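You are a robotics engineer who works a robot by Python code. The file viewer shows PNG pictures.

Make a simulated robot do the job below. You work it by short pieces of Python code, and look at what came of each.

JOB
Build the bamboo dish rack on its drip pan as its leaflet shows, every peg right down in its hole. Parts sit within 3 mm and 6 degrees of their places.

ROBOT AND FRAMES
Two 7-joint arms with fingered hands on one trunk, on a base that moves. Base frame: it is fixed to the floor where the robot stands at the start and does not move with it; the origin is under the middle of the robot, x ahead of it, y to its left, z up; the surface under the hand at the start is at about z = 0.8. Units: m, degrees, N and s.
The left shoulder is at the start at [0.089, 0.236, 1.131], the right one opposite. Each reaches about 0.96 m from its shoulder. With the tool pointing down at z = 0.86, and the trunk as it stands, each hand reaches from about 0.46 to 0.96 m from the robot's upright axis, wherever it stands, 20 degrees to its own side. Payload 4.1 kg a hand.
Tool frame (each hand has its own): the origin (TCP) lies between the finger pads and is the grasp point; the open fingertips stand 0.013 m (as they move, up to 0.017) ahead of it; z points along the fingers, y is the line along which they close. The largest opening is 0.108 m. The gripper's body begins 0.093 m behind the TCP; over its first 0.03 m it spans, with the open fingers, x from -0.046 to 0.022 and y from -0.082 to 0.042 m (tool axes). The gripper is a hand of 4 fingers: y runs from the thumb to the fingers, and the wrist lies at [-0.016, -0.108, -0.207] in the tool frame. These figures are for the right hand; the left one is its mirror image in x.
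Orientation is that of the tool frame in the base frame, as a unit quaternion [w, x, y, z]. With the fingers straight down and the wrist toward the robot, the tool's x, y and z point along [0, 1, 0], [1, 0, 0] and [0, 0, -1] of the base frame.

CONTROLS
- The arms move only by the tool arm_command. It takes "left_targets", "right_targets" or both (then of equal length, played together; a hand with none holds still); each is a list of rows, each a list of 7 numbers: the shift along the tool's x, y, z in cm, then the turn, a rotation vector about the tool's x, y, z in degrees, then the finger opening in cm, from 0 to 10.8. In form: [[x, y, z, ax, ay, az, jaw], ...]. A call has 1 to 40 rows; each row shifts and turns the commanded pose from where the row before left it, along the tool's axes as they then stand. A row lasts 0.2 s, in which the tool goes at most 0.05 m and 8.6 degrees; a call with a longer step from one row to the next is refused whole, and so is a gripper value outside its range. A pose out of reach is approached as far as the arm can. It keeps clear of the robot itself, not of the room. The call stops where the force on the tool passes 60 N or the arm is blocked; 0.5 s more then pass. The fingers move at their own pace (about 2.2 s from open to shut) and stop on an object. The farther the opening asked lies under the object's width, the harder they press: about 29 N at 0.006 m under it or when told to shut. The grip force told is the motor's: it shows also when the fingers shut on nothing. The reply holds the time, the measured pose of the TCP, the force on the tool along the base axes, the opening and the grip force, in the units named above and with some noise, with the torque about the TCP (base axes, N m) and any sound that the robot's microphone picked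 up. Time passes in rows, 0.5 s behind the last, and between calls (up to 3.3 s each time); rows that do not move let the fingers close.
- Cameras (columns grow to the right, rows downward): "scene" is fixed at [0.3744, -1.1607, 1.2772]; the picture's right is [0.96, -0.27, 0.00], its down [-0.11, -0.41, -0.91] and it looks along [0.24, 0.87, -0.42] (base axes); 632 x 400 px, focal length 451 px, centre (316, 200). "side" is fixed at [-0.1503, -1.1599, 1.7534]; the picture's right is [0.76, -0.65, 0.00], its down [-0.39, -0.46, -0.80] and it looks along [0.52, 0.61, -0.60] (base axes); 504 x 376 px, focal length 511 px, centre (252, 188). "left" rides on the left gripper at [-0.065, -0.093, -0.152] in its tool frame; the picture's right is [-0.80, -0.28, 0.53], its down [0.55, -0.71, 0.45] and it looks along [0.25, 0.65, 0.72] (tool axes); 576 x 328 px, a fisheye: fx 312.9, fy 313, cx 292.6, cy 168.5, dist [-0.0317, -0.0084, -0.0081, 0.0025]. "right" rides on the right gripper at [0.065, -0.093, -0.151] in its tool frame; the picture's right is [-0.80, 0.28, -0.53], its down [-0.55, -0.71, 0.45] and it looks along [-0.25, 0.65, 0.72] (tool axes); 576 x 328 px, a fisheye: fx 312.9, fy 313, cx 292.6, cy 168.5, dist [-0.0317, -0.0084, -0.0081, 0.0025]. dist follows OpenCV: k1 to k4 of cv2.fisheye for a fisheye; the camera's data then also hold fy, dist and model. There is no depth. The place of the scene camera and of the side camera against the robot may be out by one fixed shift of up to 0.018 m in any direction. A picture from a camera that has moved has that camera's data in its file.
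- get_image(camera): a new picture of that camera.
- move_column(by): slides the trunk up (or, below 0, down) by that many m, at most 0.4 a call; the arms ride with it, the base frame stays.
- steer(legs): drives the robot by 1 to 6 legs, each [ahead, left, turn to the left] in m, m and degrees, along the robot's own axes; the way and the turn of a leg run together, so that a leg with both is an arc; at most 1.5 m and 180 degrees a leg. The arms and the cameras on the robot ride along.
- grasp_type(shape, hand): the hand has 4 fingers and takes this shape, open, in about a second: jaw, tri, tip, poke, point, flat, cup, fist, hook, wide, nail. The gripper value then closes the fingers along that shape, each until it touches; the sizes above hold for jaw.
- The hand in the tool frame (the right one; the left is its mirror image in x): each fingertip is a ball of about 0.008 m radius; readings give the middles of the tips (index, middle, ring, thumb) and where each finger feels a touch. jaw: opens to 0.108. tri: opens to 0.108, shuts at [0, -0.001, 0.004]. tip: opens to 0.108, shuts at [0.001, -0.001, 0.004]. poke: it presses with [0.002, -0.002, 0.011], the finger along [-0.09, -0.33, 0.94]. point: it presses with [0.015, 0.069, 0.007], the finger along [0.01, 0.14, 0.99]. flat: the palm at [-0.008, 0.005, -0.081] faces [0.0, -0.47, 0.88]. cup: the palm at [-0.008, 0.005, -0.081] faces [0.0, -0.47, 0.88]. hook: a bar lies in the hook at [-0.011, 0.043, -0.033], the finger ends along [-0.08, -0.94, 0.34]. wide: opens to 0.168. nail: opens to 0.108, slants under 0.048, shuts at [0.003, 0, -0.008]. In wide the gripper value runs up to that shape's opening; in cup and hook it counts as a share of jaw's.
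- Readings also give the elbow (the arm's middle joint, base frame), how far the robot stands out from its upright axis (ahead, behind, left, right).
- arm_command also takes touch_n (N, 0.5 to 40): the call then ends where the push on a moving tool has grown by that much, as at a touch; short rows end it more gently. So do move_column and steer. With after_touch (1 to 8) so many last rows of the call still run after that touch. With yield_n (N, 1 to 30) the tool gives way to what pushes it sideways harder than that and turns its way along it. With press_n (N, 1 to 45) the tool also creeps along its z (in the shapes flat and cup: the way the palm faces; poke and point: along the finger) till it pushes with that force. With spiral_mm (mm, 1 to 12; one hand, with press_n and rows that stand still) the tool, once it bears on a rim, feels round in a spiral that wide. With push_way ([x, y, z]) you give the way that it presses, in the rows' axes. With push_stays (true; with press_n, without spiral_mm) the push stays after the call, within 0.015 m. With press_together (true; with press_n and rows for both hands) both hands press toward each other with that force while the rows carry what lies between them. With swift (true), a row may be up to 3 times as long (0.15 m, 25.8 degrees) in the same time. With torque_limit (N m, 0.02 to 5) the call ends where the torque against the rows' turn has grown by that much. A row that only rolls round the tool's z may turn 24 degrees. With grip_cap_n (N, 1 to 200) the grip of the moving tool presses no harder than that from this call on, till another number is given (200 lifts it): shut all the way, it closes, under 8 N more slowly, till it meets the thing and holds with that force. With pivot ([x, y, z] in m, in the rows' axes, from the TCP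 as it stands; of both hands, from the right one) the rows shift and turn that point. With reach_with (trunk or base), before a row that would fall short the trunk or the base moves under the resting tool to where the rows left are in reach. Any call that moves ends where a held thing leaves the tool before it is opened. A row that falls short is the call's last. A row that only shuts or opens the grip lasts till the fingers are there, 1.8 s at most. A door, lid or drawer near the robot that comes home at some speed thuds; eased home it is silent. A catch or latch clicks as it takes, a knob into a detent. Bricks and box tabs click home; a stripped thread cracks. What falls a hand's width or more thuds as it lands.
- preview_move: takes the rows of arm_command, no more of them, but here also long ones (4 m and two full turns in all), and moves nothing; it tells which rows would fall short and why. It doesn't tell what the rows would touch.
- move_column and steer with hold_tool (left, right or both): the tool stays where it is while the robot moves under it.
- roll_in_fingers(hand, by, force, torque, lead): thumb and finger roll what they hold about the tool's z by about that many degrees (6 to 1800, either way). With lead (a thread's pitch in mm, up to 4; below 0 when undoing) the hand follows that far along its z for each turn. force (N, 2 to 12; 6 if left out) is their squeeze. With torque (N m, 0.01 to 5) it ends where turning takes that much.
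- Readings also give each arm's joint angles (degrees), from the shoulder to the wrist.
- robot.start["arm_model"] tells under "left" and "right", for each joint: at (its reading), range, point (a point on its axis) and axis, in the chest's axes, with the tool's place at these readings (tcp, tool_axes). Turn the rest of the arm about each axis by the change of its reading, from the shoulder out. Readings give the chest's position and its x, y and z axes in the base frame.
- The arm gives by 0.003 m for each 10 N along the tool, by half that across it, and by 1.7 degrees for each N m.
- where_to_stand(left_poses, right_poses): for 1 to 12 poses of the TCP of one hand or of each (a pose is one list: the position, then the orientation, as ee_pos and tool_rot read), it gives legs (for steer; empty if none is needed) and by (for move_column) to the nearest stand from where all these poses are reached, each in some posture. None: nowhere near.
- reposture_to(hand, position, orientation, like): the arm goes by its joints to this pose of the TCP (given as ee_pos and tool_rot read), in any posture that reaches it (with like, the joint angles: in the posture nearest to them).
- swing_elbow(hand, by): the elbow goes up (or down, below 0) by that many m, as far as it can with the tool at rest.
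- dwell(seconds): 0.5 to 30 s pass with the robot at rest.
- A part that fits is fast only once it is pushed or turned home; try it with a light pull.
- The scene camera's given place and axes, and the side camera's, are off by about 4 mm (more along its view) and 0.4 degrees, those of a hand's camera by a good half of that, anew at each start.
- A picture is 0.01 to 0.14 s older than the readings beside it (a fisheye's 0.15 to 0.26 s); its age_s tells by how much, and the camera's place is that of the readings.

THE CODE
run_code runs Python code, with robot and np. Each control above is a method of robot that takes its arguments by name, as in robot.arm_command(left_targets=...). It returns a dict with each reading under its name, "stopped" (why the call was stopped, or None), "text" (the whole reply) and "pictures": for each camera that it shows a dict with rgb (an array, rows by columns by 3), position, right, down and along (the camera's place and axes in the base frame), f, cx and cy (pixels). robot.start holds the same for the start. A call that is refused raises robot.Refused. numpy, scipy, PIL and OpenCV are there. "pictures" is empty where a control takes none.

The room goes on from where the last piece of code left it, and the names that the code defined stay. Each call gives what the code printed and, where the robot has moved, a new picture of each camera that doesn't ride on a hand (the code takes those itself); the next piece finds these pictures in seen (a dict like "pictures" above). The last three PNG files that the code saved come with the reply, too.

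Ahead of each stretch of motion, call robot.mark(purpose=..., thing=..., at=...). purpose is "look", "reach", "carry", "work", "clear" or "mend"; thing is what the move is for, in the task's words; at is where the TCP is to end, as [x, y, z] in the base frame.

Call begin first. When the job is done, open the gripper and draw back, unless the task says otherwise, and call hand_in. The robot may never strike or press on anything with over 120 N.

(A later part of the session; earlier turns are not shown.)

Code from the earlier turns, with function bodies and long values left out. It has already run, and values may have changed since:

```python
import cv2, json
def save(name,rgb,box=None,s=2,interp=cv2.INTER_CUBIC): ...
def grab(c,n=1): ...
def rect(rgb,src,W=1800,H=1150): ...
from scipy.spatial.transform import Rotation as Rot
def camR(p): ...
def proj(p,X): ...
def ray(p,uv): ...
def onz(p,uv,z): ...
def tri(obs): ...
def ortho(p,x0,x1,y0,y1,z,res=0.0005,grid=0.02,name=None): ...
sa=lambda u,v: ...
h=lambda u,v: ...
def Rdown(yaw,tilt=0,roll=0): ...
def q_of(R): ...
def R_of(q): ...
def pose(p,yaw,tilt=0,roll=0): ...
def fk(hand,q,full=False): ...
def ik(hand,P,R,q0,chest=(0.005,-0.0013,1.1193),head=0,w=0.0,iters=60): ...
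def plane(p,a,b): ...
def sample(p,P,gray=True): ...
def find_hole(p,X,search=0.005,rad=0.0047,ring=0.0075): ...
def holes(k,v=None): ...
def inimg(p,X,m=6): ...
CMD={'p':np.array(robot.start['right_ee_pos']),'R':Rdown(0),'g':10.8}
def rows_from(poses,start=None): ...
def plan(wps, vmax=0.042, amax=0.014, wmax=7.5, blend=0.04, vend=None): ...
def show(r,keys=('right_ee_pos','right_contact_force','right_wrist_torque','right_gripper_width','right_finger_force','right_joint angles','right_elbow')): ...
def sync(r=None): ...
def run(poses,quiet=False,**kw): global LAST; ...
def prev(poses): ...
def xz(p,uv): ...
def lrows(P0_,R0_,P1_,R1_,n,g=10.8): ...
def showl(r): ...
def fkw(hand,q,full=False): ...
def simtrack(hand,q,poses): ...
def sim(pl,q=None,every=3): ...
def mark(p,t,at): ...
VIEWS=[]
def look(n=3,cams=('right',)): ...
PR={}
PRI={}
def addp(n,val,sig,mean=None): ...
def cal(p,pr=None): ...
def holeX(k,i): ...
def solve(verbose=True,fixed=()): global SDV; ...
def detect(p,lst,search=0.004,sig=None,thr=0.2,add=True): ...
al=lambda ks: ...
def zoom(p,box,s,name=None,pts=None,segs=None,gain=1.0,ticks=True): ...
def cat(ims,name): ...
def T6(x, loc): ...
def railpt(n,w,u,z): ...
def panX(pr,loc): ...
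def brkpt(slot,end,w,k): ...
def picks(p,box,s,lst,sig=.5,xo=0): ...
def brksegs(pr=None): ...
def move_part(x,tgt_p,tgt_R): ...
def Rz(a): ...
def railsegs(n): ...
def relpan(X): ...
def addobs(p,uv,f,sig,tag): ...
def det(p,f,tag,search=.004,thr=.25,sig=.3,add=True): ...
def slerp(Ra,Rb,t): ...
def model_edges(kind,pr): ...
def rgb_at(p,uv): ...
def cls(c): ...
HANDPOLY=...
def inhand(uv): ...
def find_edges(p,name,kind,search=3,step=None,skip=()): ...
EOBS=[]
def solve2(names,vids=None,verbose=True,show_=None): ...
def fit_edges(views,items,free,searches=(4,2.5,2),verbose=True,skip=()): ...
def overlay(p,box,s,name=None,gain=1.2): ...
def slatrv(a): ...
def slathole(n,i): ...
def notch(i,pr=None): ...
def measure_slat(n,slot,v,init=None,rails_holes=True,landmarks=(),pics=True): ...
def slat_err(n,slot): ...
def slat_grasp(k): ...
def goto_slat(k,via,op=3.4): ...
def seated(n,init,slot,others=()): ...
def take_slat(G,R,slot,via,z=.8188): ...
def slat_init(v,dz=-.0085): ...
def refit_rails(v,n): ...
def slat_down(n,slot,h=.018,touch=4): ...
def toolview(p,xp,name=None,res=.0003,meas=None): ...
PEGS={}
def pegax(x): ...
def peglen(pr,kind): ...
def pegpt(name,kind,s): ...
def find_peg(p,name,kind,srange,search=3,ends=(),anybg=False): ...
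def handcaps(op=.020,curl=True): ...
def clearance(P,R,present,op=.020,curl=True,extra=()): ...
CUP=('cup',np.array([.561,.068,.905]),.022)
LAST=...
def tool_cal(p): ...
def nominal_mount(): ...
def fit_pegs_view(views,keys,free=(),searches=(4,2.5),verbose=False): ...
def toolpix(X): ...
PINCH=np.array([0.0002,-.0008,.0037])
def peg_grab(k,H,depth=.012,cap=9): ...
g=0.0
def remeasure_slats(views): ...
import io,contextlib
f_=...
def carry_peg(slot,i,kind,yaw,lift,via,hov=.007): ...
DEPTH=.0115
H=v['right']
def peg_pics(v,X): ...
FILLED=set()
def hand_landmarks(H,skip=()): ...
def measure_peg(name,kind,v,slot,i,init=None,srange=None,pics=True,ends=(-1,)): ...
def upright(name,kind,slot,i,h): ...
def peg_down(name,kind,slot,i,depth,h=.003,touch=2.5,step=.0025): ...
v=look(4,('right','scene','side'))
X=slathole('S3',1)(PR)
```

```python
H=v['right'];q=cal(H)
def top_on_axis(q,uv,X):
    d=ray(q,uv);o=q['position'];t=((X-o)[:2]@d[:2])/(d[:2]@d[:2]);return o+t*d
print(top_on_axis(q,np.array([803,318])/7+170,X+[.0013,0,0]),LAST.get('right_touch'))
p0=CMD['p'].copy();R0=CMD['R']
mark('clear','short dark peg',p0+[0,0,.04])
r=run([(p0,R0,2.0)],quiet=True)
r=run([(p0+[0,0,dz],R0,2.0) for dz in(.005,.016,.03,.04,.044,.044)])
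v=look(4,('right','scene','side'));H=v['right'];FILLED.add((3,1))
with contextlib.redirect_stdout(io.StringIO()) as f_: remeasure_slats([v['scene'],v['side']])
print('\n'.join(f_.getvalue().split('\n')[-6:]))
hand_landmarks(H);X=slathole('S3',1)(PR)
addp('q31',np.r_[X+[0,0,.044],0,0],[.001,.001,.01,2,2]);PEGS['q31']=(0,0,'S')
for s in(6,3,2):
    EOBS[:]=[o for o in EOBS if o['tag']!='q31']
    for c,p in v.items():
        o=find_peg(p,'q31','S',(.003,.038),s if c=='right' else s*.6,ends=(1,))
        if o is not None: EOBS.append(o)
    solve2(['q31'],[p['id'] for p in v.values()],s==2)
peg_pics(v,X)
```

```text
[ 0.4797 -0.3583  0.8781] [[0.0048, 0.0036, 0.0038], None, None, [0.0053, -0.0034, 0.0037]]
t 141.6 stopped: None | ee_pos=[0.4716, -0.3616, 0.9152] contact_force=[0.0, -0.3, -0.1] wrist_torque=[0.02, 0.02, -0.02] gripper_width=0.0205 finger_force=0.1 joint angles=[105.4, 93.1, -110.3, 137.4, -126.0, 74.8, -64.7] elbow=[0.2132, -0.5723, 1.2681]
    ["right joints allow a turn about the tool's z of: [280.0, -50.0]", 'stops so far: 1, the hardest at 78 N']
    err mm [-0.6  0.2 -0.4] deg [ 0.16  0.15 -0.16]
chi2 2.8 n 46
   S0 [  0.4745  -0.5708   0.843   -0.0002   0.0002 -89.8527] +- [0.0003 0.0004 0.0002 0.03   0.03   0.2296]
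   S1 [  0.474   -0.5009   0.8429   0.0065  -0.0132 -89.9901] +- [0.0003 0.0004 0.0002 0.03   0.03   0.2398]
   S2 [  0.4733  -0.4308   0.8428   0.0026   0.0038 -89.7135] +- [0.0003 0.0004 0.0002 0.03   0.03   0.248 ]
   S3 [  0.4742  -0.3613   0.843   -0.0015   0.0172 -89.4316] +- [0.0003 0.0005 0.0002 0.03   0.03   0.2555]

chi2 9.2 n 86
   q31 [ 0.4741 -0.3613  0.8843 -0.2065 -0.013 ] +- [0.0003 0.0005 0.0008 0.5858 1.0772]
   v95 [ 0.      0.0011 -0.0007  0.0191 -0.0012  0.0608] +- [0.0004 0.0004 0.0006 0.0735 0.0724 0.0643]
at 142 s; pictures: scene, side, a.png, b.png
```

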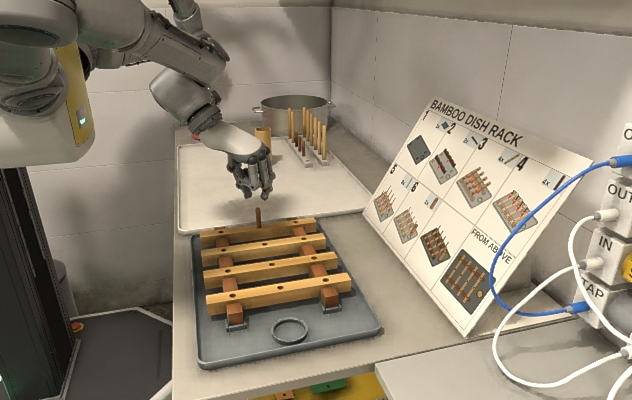

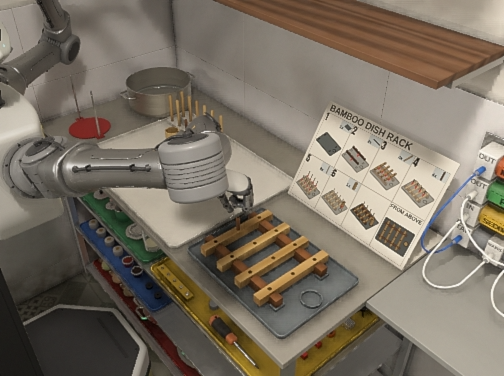

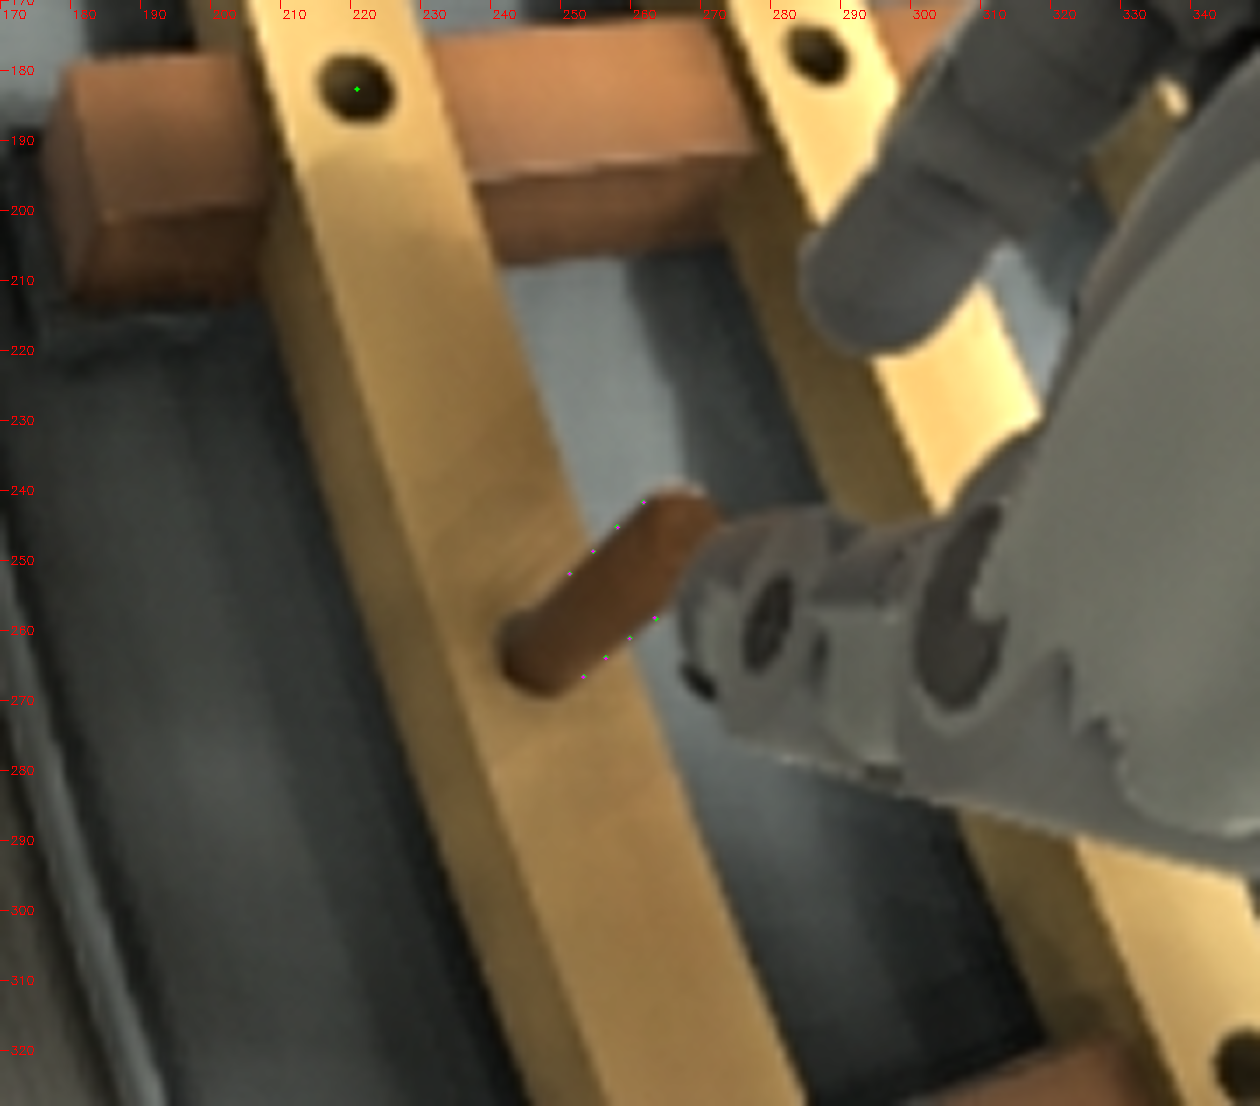

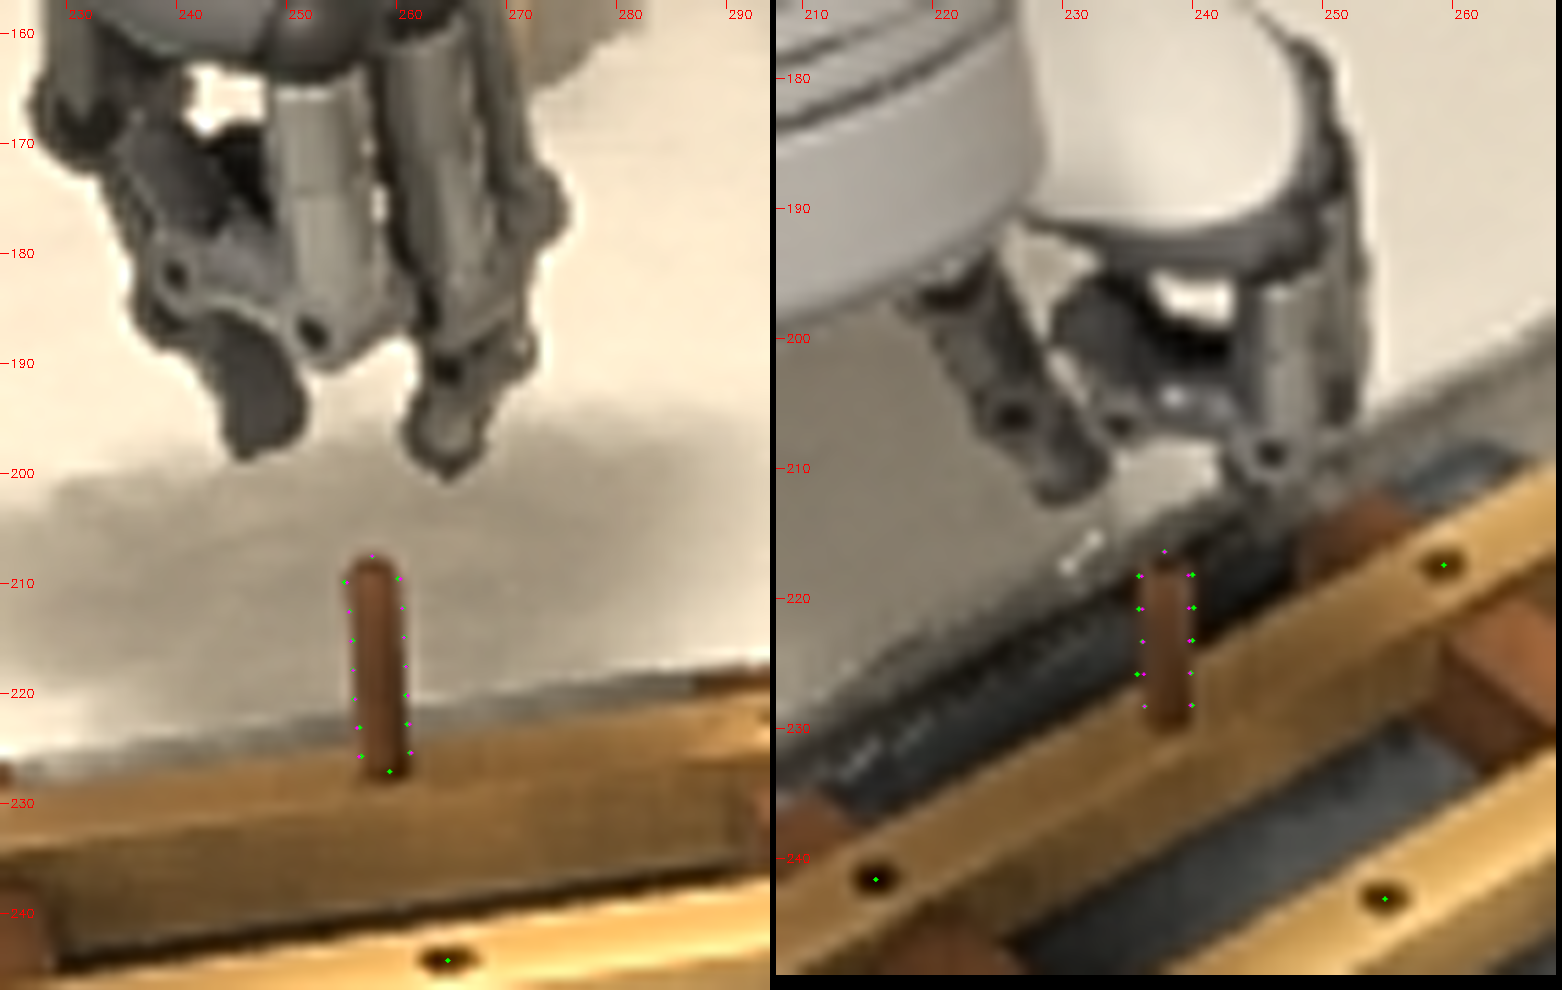

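```python
t,Rt=tool_cal(H);top=PR['q31'][:3];d=top+[0,0,.012]-(t+Rt@[.001,-.0005,.0036]);p0=CMD['p'].copy();R0=CMD['R'];print(d)
mark('work','press the short dark peg home',p0+d-[0,0,.006])
r=run([(p0+d*a,R0,0.0) for a in(.15,.45,.8,1)],quiet=True)
z0=r['right_ee_pos'][2]-CMD['p'][2]
r=run([(p0+d-[0,0,dz],R0,0.0) for dz in np.arange(.002,.0141,.0015)],touch_n=7);print(r['right_fingertips'],r.get('right_touch'))
if r['stopped']: CMD['p'][2]=r['right_ee_pos'][2]-z0
v=look(4,('right','scene','side'));peg_pics(v,X)
```

```text
[ 0.0018 -0.0011 -0.0143]
t 145.0 stopped: stopped in row 8 (right hand): the force on the tool changed by as much as was asked; the commanded pose now lies on the row's line, as far along as the tool got | ee_pos=[0.4734, -0.3622, 0.8939] contact_force=[0.0, 0.9, 2.4] wrist_torque=[0.01, 0.06, 0.03] gripper_width=0.0 finger_force=8.8 joint angles=[102.0, 91.1, -110.7, 137.1, -129.6, 74.0, -61.6] elbow=[0.2246, -0.5719, 1.2605]
    ["right joints allow a turn about the tool's z of: [270.0, -50.0]", 'stops so far: 1, the hardest at 78 N', "stopped in row 8 (right hand): the force on the tool changed by as much as was asked; the commanded pose now lies on the row's line, as far along as the tool got"]
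    err mm [-0.5  0.7  6.6] deg [ 0.16  0.15 -0.16]
[[0.0016, 0.0054, 0.0047], [-0.0088, -0.0022, -0.0629], [-0.028, -0.0039, -0.0705], [0.0006, -0.0068, 0.0029]] None
at 145 s; pictures: scene, side, a.png, b.png
```

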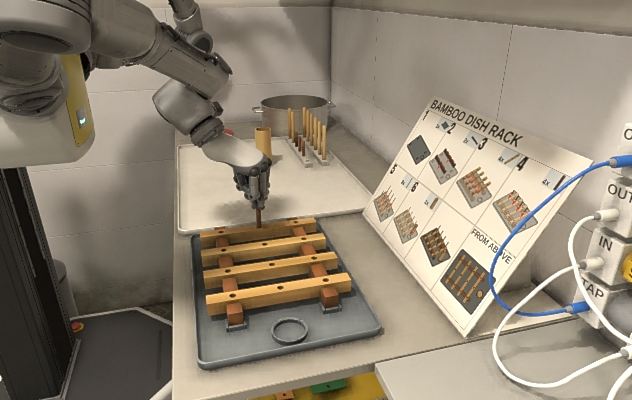

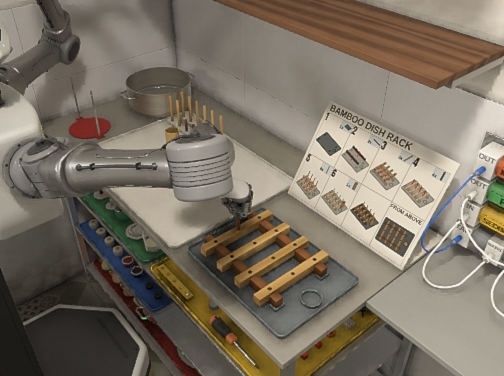

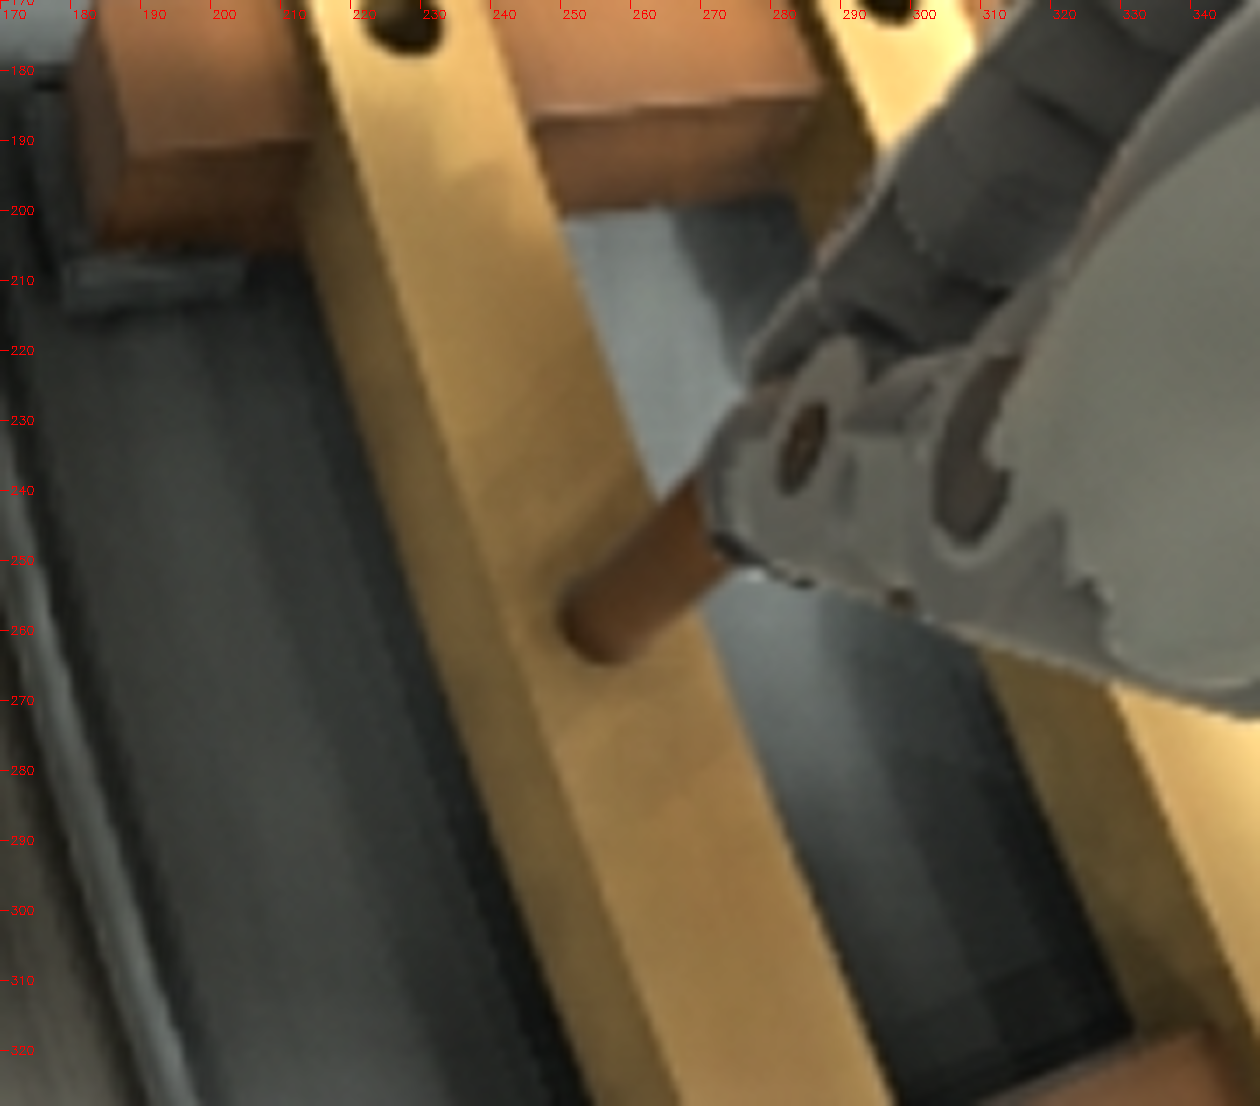

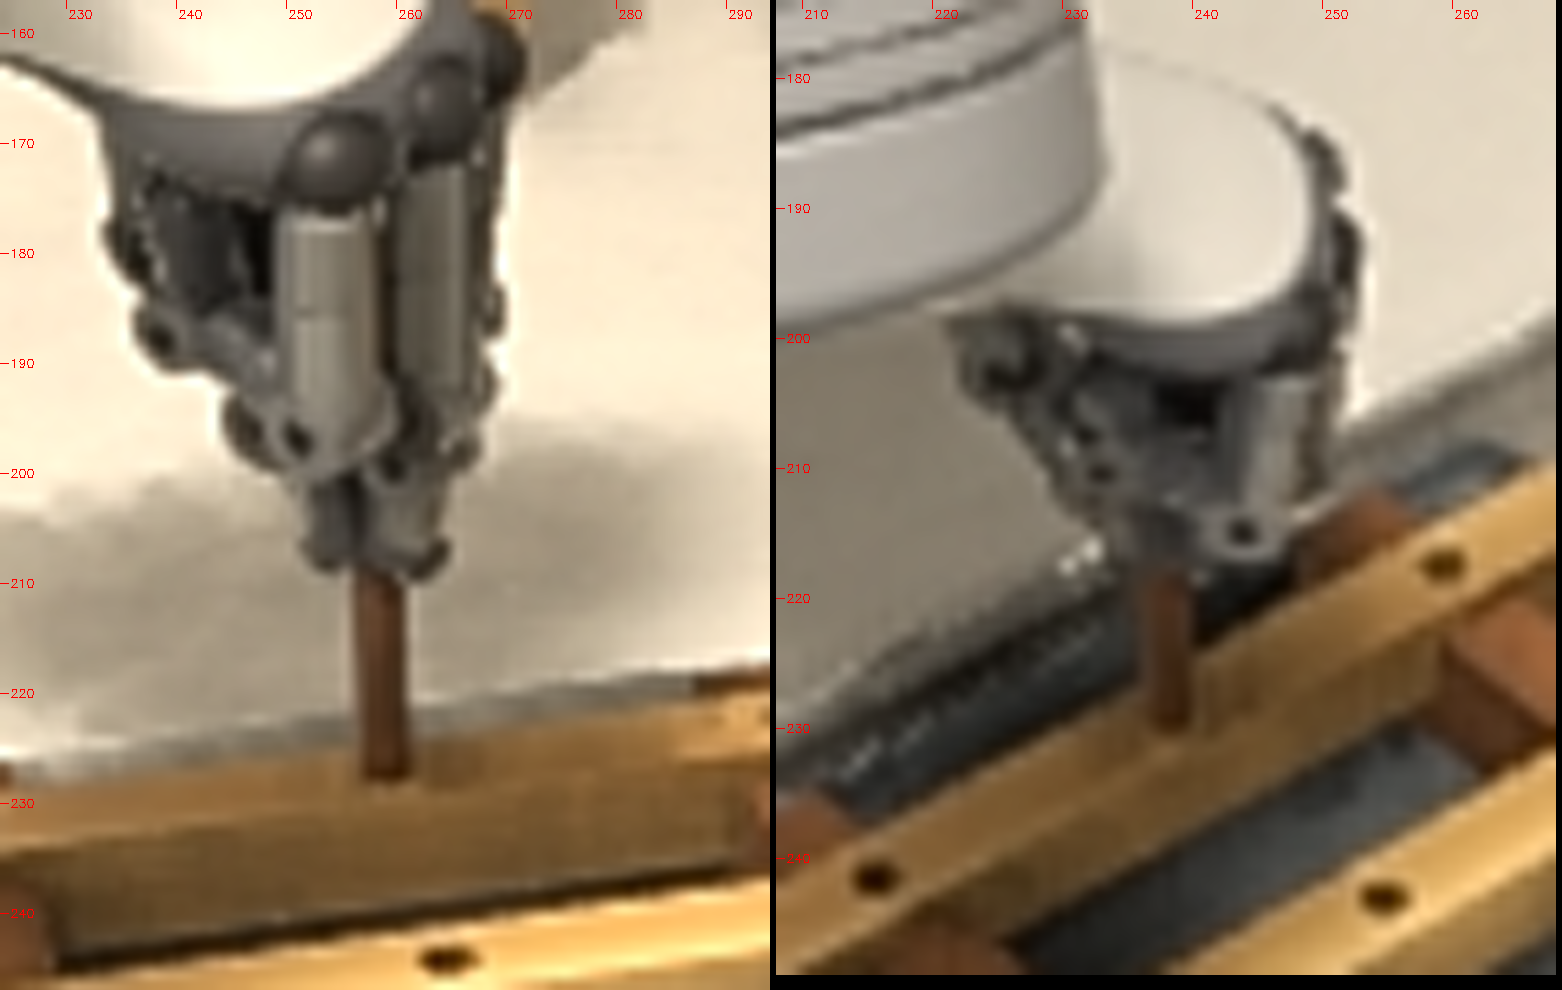

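```python
PRESENT=['f1','f2','f3','f4','f5','b0','b1','b2','b3','b4','b5']
print(CUP)
def to_peg(k,yaw,roll,lift=.035,via=(.60,-.14,.965),hover=.022,zapp=.95,go=True,tilt=0,op=2.0,n0=(.002,.008)):
    R=Rdown(yaw,tilt,roll);p0=CMD['p'].copy();R0=CMD['R'];g0=CMD['g']
    tg=PR[k][:3]+[0,0,hover]-R@PINCH
    a=[(p0+[0,0,dz],R0,g0) for dz in n0]
    sv=dict(CMD);CMD['p']=a[-1][0]
    top=np.r_[tg[:2],max(zapp,tg[2]+.02)]
    pl=a+plan([(p0+[0,0,lift],R0,g0),(via,slerp(R0,R,.55),op),(top,R,op),(tg,R,op)],blend=[.025,.12,.035],vmax=.046,amax=.013);CMD.update(sv)
    cl=min((clearance(P,Rr,PRESENT,extra=[CUP]) for P,Rr,_ in pl[:-3]),key=lambda t:t[0]);print('rows',len(pl),'min clearance on the way',round(cl[0]*1000,1),cl[1],'at grip',clearance(tg-[0,0,hover+.012],R,[x for x in PRESENT if x!=k],extra=[CUP]))
    o=prev(pl)
    if 'every row is in reach' not in o['text']: print(o['text']);sim(pl);return None
    if not go: return pl
    mark('reach',('short dark' if PEGS[k][2]=='S' else 'long light')+' peg in its holder',tg);r=run(pl+[pl[-1]]*3)
    return look(4,('right','scene','side'))
pl=to_peg('f1',-60,12,go=False)
for P,R_,gg in pl: print(np.round(P,3),round(gg,1))
```

```text
('cup', array([0.561, 0.068, 0.905]), 0.022)
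rows 18 min clearance on the way 40.9 b0 at grip (np.float64(0.012905206708458818), 'b0')
18 rows: every row is in reach
right fingertips at the last pose, as now bent (base frame): [[0.684, 0.087, 0.886], [0.659, 0.08, 0.95], [0.641, 0.072, 0.954], [0.678, 0.096, 0.888]]
[ 0.474 -0.363  0.896] 0.0
[ 0.474 -0.363  0.902] 0.0
[ 0.474 -0.363  0.911] 0.0
[ 0.479 -0.354  0.929] 0.1
[ 0.495 -0.326  0.935] 0.3
[ 0.517 -0.288  0.941] 0.7
[ 0.538 -0.25   0.947] 1.0
[ 0.559 -0.211  0.953] 1.3
[ 0.579 -0.172  0.957] 1.6
[ 0.597 -0.132  0.959] 1.8
[ 0.615 -0.092  0.96 ] 1.9
[ 0.63  -0.051  0.959] 2.0
[ 0.645 -0.009  0.956] 2.0
[0.659 0.032 0.954] 2.0
[0.673 0.073 0.948] 2.0
[0.679 0.09  0.921] 2.0
[0.679 0.09  0.9  ] 2.0
[0.679 0.09  0.891] 2.0
at 145 s; pictures: scene, side
```

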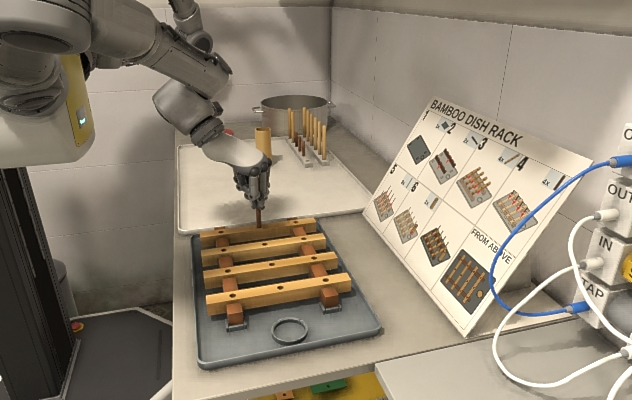

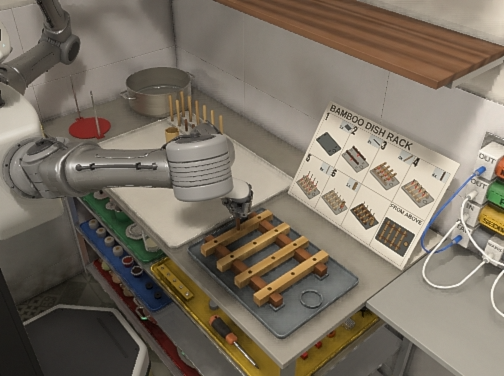

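```python
v=to_peg('f1',-60,12)
H=v['right'];vis=[k for k in PRESENT if inimg(cal(H),PR[k][:3],9)];print(vis)
fit_pegs_view([H],vis,verbose=True)
t,Rt=tool_cal(H);print('tool by camera - measured mm',np.round((t-H['meas'][0])*1000,1),'cmd',np.round((t-CMD['p'])*1000,1))
overlay(H,(100,60,500,328),3,'a.png',gain=1.2)
```

```text
rows 18 min clearance on the way 40.9 b0 at grip (np.float64(0.012905206708458818), 'b0')
18 rows: every row is in reach
right fingertips at the last pose, as now bent (base frame): [[0.684, 0.087, 0.886], [0.659, 0.08, 0.95], [0.641, 0.072, 0.954], [0.678, 0.096, 0.888]]
t 150.1 stopped: None | ee_pos=[0.6798, 0.0882, 0.8907] contact_force=[0.1, -0.1, -0.3] wrist_torque=[0.03, -0.01, 0.0] gripper_width=0.0172 finger_force=0.0 joint angles=[103.2, 12.0, -94.9, 61.5, -104.7, 90.3, -45.7] elbow=[0.4606, -0.1419, 1.1987]
    ["right joints allow a turn about the tool's z of: [60.0, -100.0]", 'stops so far: 1, the hardest at 78 N']
    err mm [ 0.9 -1.6 -0.7] deg [ 0.06 -0.22 -0.06]
['f1', 'f2', 'b0', 'b1', 'b2', 'b3', 'b4']
chi2 131.7 n 169
   v101 [-0.0007  0.0005 -0.0006  0.0504 -0.0374  0.0864] +- [0.0002 0.0002 0.0002 0.0678 0.0614 0.0558]
chi2 132.0 n 170
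   v101 [-0.0006  0.0006 -0.0004  0.0267 -0.0036  0.0951] +- [0.0002 0.0002 0.0002 0.0679 0.0626 0.0551]
tool by camera - measured mm [ 0.4  0.9 -0.7] cmd [ 1.3 -0.7 -1.3]
at 150 s; pictures: scene, side, a.png
```

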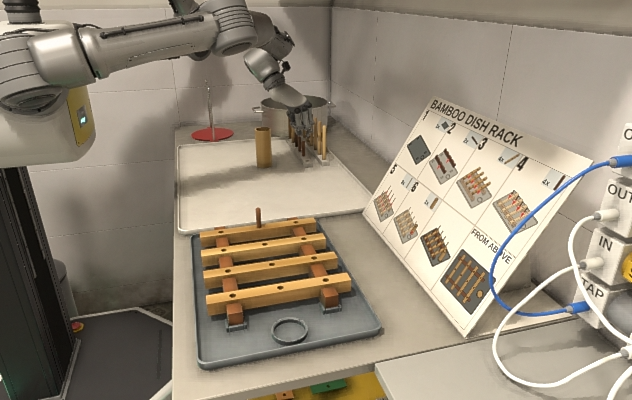

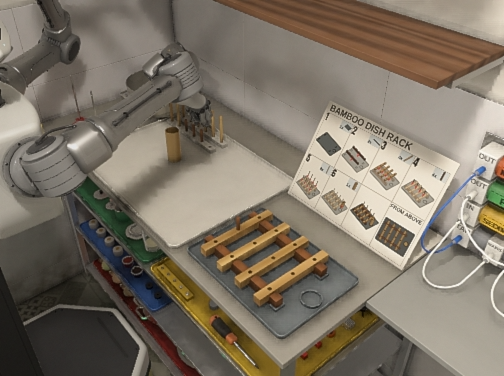

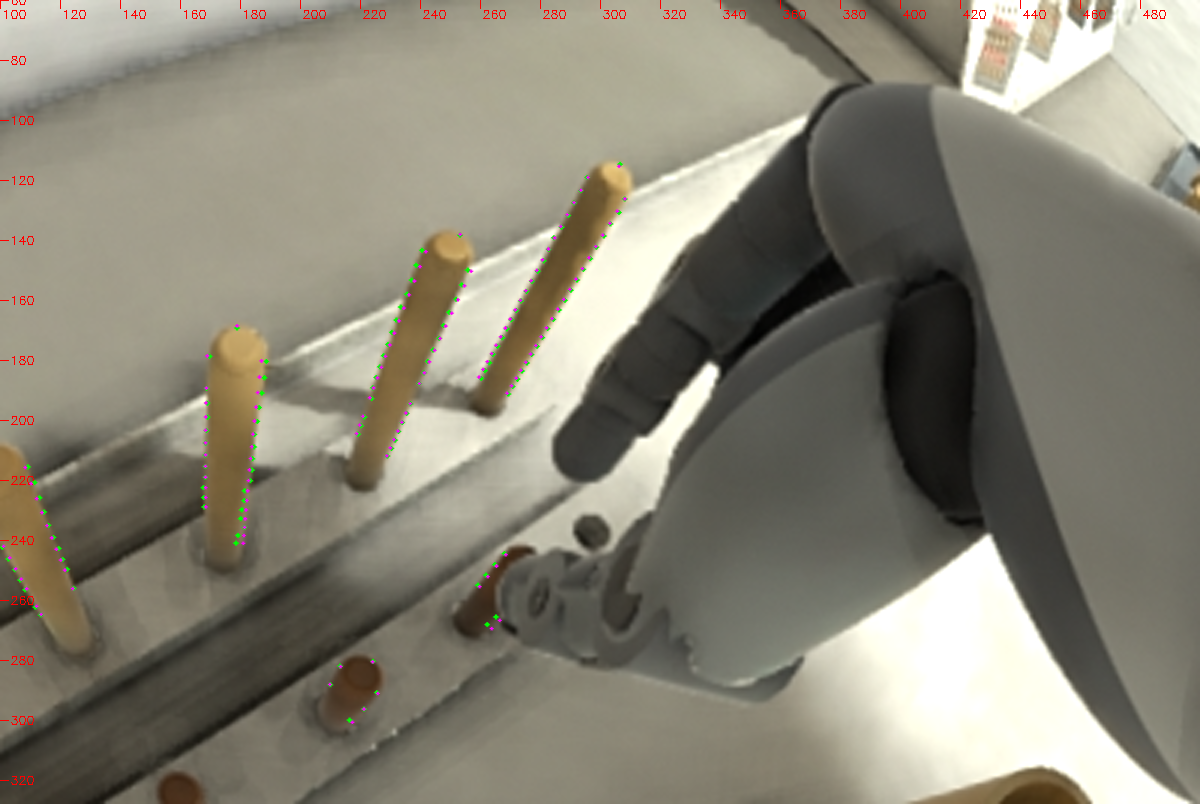

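```python
def placed_peg(name,kind,slot,i,views,top=None,verbose=True):
    X=slathole('S%d'%slot,i)(PR);L=peglen(PR,kind)
    addp(name,np.r_[X[:2],X[2]+L-.019 if top is None else top,0,0],[.001,.001,.006,1.5,1.5]);PEGS[name]=(0,0,kind)
    for k,s in enumerate((3,2,1.5)):
        EOBS[:]=[o for o in EOBS if o['tag']!=name]
        for p in views:
            o=find_peg(p,name,kind,(.004,PR[name][2]-X[2]-.003),s,ends=(1,))
            if o is not None: EOBS.append(o)
        solve2([name],[p['id'] for p in views if p['cam']=='right'],verbose and k==2,show_=[name])
    return PR[name]
print(placed_peg('q31b','S',3,1,[v['scene'],v['side']]))
X=slathole('S3',1)(PR)
u=proj(cal(v['scene']),X).astype(int);u2=proj(cal(v['side']),X).astype(int)
cat([overlay(v['scene'],(u[0]-25,u[1]-35,u[0]+25,u[1]+15),14),overlay(v['side'],(u2[0]-25,u2[1]-35,u2[0]+25,u2[1]+15),14)],'b.png')
```

```text
chi2 0.0 n 0
   q31b [ 0.4742 -0.3613  0.884   0.      0.    ] +- [0.001 0.001 0.006 1.5   1.5  ]
[ 0.4742 -0.3613  0.884   0.      0.    ]
at 150 s; pictures: b.png
```

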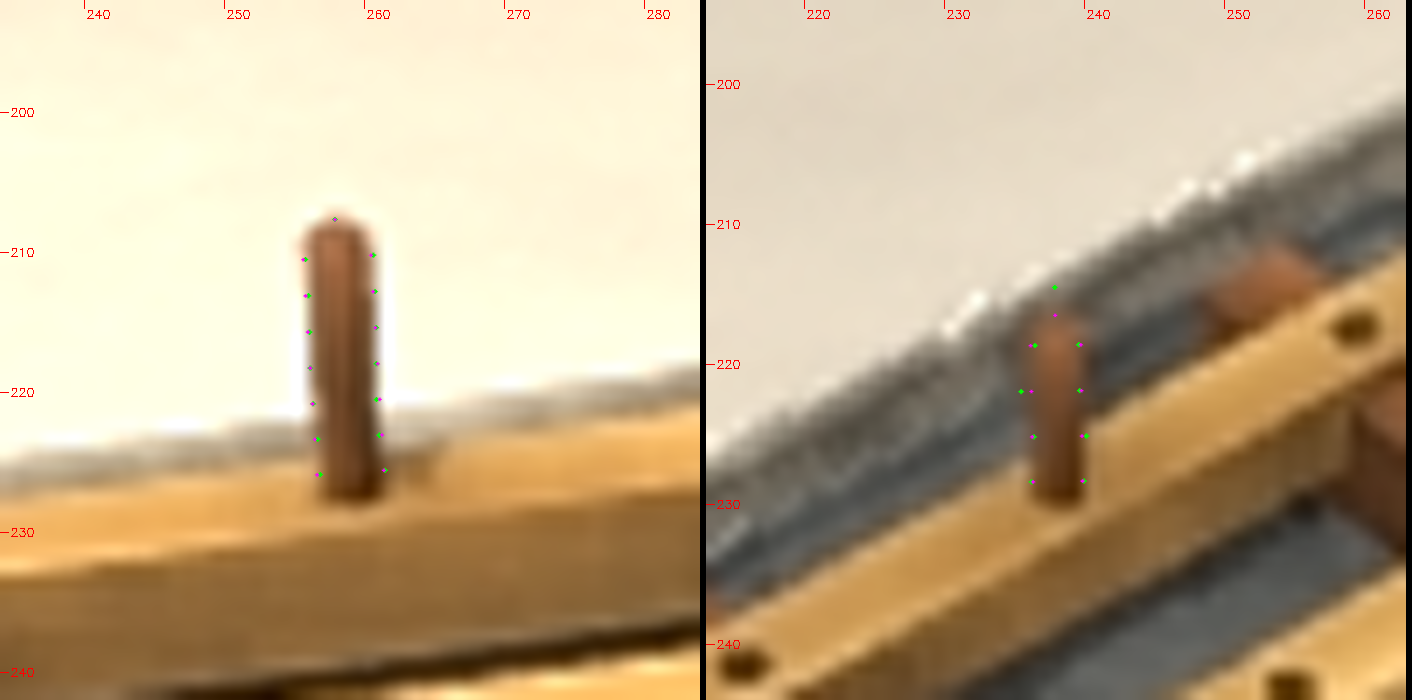

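```python
PLACED=['q31']
def held_clear(P,R,L,obs):
    A=P+R@PINCH+[0,0,DEPTH];X=np.linspace(A,A-[0,0,L],15);best=(1,None)
    for k,c,rad in [(k,PR[k][:3],.0045) for k in obs]+[CUP]:
        d=np.sqrt(np.maximum(np.hypot(X[:,0]-c[0],X[:,1]-c[1])-rad,0)**2+np.maximum(X[:,2]-c[2],0)**2).min()-.0045
        if d<best[0]: best=(d,k)
    return best
def carry2(slot,i,kind,yaw,lift,via,above=.028,hov=.007,go=True,blend=(.03,.12,.022),Rend=None,pre=(.002,.007,.015)):
    p0=CMD['p'].copy();R0=CMD['R'];y0=np.degrees(np.arctan2(R0[1,1],R0[0,1]));R=Rz(yaw-y0)@R0 if Rend is None else Rend
    X=slathole('S%d'%slot,i)(PR);L=peglen(PR,kind)
    tg=X+[0,0,hov+L-DEPTH]-R@PINCH
    a=[(p0+[0,0,dz],R0,g) for dz in pre]
    sv=dict(CMD);CMD['p']=a[-1][0]
    vias=[via] if np.ndim(via)==1 else via
    bl=[blend[0]]+[blend[1]]*len(vias)+[blend[2]]
    pl=a+plan([(p0+[0,0,lift],R0,g)]+[(w,slerp(R0,R,(j+1)/(len(vias)+1)),g) for j,w in enumerate(vias)]+[(tg+[0,0,above],R,g),(tg,R,g)],blend=bl,vmax=.045,amax=.012);CMD.update(sv)
    fine=[(a_[0]+(b_[0]-a_[0])*t,a_[1]) for a_,b_ in zip(pl[:-1],pl[1:]) for t in(.25,.5,.75,1)]
    c1=min((held_clear(P,Rr,L,PRESENT+PLACED) for P,Rr in fine),key=lambda t:t[0]);c2=min((clearance(P,Rr,PRESENT+PLACED,op=.009,extra=[CUP]) for P,Rr in fine[8:]),key=lambda t:t[0])
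    print('rows',len(pl),'peg clearance',round(c1[0]*1000,1),c1[1],'hand',round(c2[0]*1000,1),c2[1],'hand at bottom',clearance(tg-[0,0,hov+(.02 if kind=='S' else .036)],R,PLACED))
    o=prev(pl)
    if 'every row is in reach' not in o['text']: print(o['text']);sim(pl);return None
    if not go or c1[0]<.012 or c2[0]<.006: return pl
    mark('carry',('short dark' if kind=='S' else 'long light')+' peg to its hole',tg);r=run(pl+[pl[-1]]*3);print(r['right_fingertips'],r.get('right_touch'))
    return look(4,('right','scene','side'))
r=peg_grab('f1',H);g=0.0;PRESENT.remove('f1')
v=carry2(2,1,'S',-40,.075,[.60,-.16,.955],above=.04)
if isinstance(v,dict): measure_peg('p21a','S',v,2,1)
```

```text
move [ -1.4   0.7 -32.7]
t 152.7 stopped: None | ee_pos=[0.6781, 0.0902, 0.8574] contact_force=[0.9, -0.1, 0.3] wrist_torque=[0.02, 0.0, 0.05] gripper_width=0.004 finger_force=8.0 joint angles=[100.8, 10.2, -96.2, 60.4, -106.1, 88.6, -44.2] elbow=[0.4604, -0.1378, 1.183]
    ["right joints allow a turn about the tool's z of: [60.0, -210.0]", 'stops so far: 1, the hardest at 78 N']
    err mm [ 0.6 -0.3 -1.3] deg [ 0.03 -0.11 -0.06]
[[0.0024, 0.009, 0.0052], [-0.0079, -0.0038, -0.0565], [-0.0264, -0.0073, -0.0652], [0.0013, -0.0111, 0.0023]] [[0.0024, 0.0033, 0.0052], None, None, [0.0037, -0.0051, 0.0037]]
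rows 21 peg clearance 21.2 q31 hand 17.2 b0 hand at bottom (np.float64(0.046701890087557624), 'q31')
21 rows: every row is in reach
right fingertips at the last pose, as now bent (base frame): [[0.482, -0.435, 0.895], [0.457, -0.445, 0.952], [0.442, -0.458, 0.958], [0.466, -0.424, 0.897]]
t 158.1 stopped: None | ee_pos=[0.4732, -0.4325, 0.8994] contact_force=[-0.2, -0.1, -0.1] wrist_torque=[-0.03, 0.07, 0.02] gripper_width=0.0023 finger_force=9.2 joint angles=[96.7, 107.9, -107.8, 129.8, -124.0, 56.9, -80.9] elbow=[0.1155, -0.6018, 1.2453]
    ["right joints allow a turn about the tool's z of: [300.0, -30.0]", 'stops so far: 1, the hardest at 78 N']
    err mm [-0.1 -0.5 -2.5] deg [ 0.29 -0.15  0.1 ]
[[0.0008, 0.0088, 0.0057], [-0.0094, -0.0021, -0.0628], [-0.0269, -0.0042, -0.0704], [0.0007, -0.0102, 0.0026]] [[0.0015, 0.0043, 0.005], None, None, [0.0016, -0.005, 0.0033]]
chi2 24.5 n 37
   p21a [ 0.4763 -0.4295  0.9072  4.2232 -0.0779] +- [0.0005 0.0006 0.0009 0.687  0.8973]
   landmarks 4 edges [('right', 10), ('scene', 10), ('side', 9)] tip-hole mm [-1.5  1.3  4.6] lean [ 4.2 -0.1] resid view [ 0.6 -0.7 -1.7]
at 158 s; pictures: scene, side, a.png, b.png
```

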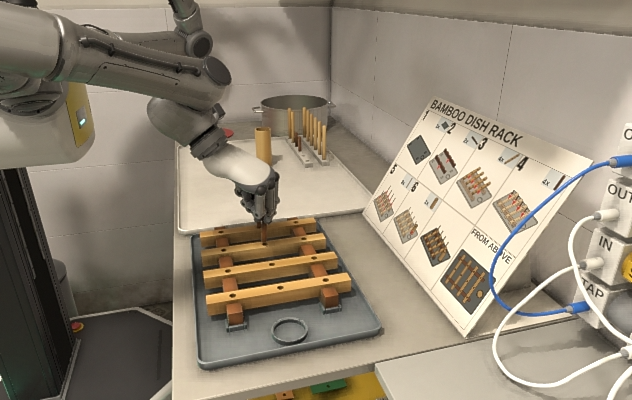

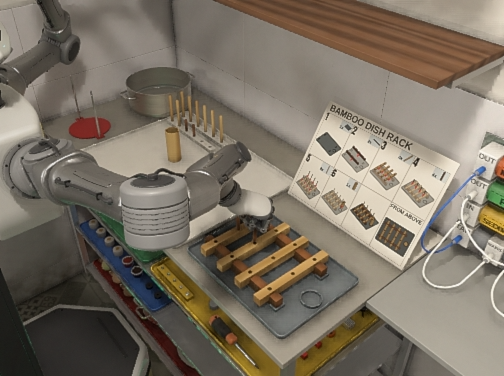

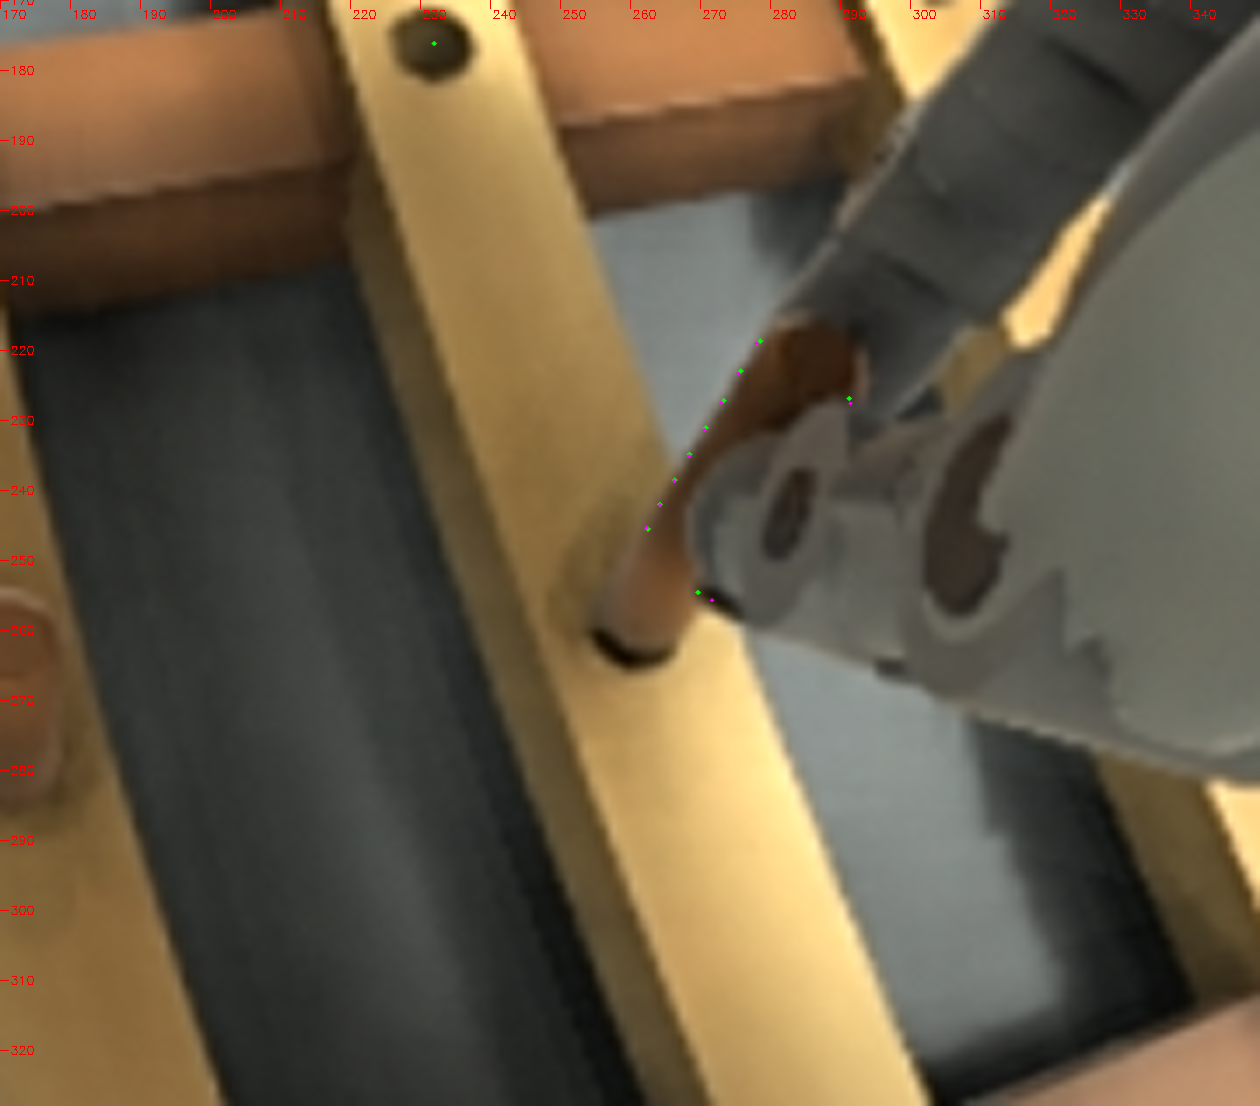

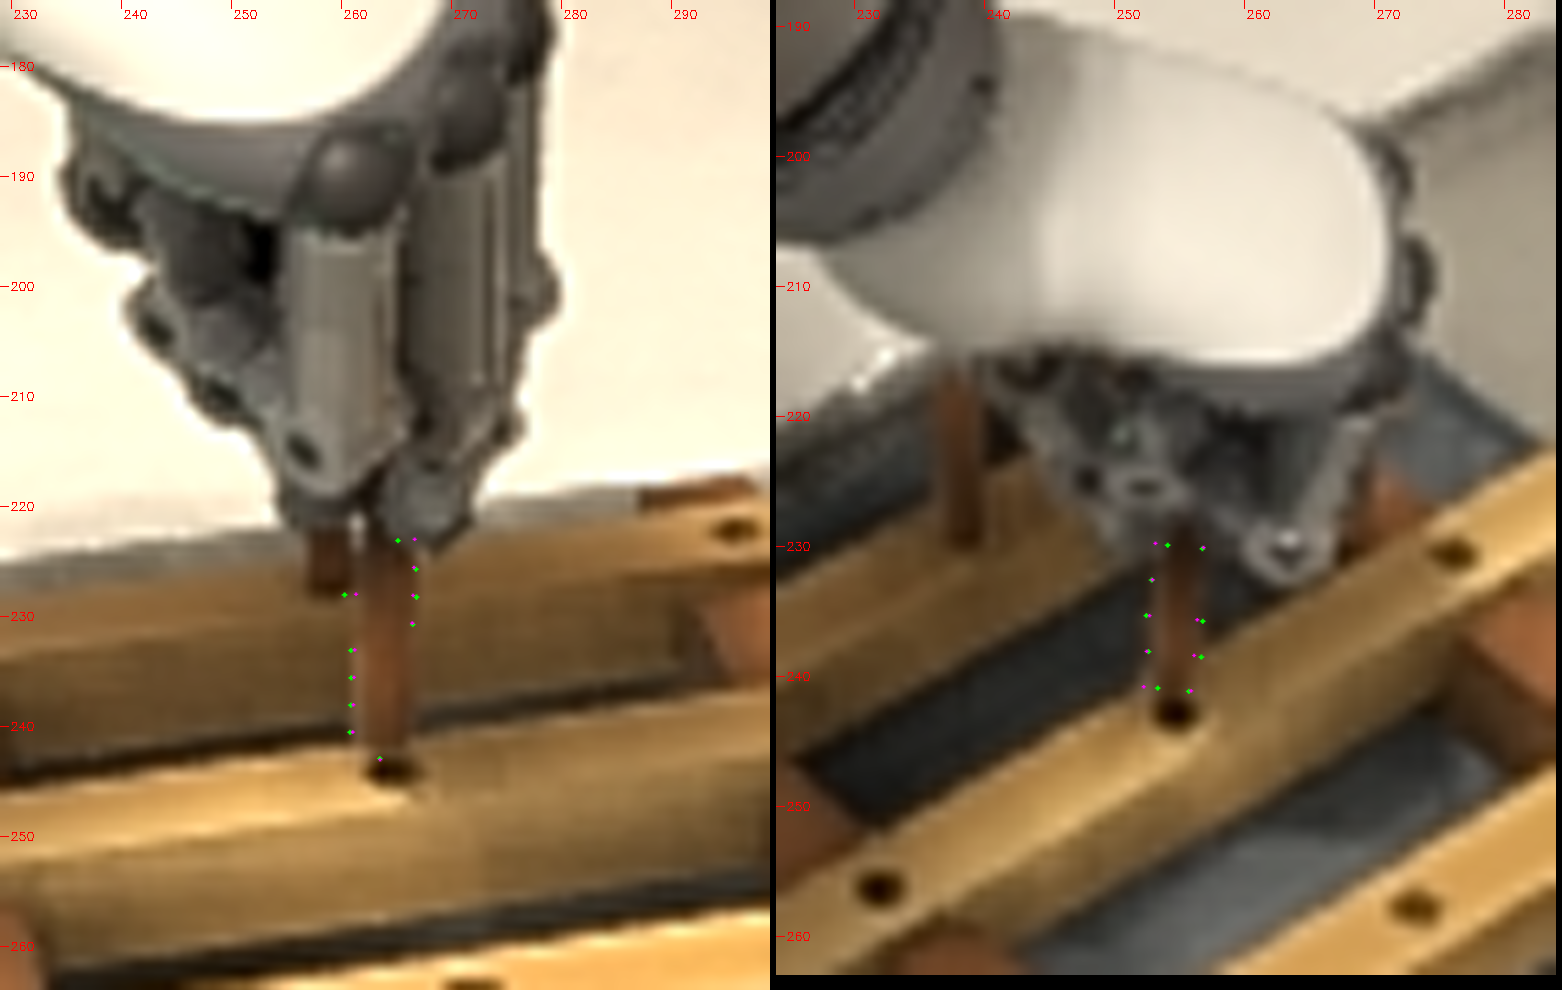

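```python
def tip_pic(name,kind,v,slot,i,half=22,sc=22,gain=1.4,fn='a.png'):
    H=v['right'];q=cal(H);X=slathole('S%d'%slot,i)(PR);B=pegpt(name,kind,None)(PR);a=pegax(PR[name])
    u=proj(q,B).astype(int);x0,y0=u[0]-half,u[1]-half
    im=np.clip(H['rgb'].astype(float)*gain,0,255).astype(np.uint8);im=cv2.copyMakeBorder(im,60,60,60,60,cv2.BORDER_CONSTANT)[y0+60:y0+60+2*half,x0+60:x0+60+2*half]
    im=cv2.resize(im,None,fx=sc,fy=sc,interpolation=cv2.INTER_CUBIC)
    th=np.linspace(0,2*np.pi,25)[:-1];e1=np.cross(a,[0,1,0]);e1/=np.linalg.norm(e1);e2=np.cross(a,e1)
    def dr(P,c):
        for w in (proj(q,P)-[x0,y0]+.5)*sc: cv2.circle(im,(int(w[0]),int(w[1])),2,c,-1)
    dr(X+.00515*np.c_[np.cos(th),np.sin(th),0*th],(0,255,255))
    dr(B+a*.001+.0045*(np.outer(np.cos(th),e1)+np.outer(np.sin(th),e2)),(255,0,255))
    n=np.cross(a,B-q['position']);n/=np.linalg.norm(n)
    for s in(-1,1): dr(B+np.outer(np.arange(.002,.03,.002),a)+s*.0047*n,(255,0,255))
    from PIL import Image;Image.fromarray(im).save(fn)
tip_pic('p21a','S',v,2,1)
```

```text
at 158 s; pictures: a.png
```

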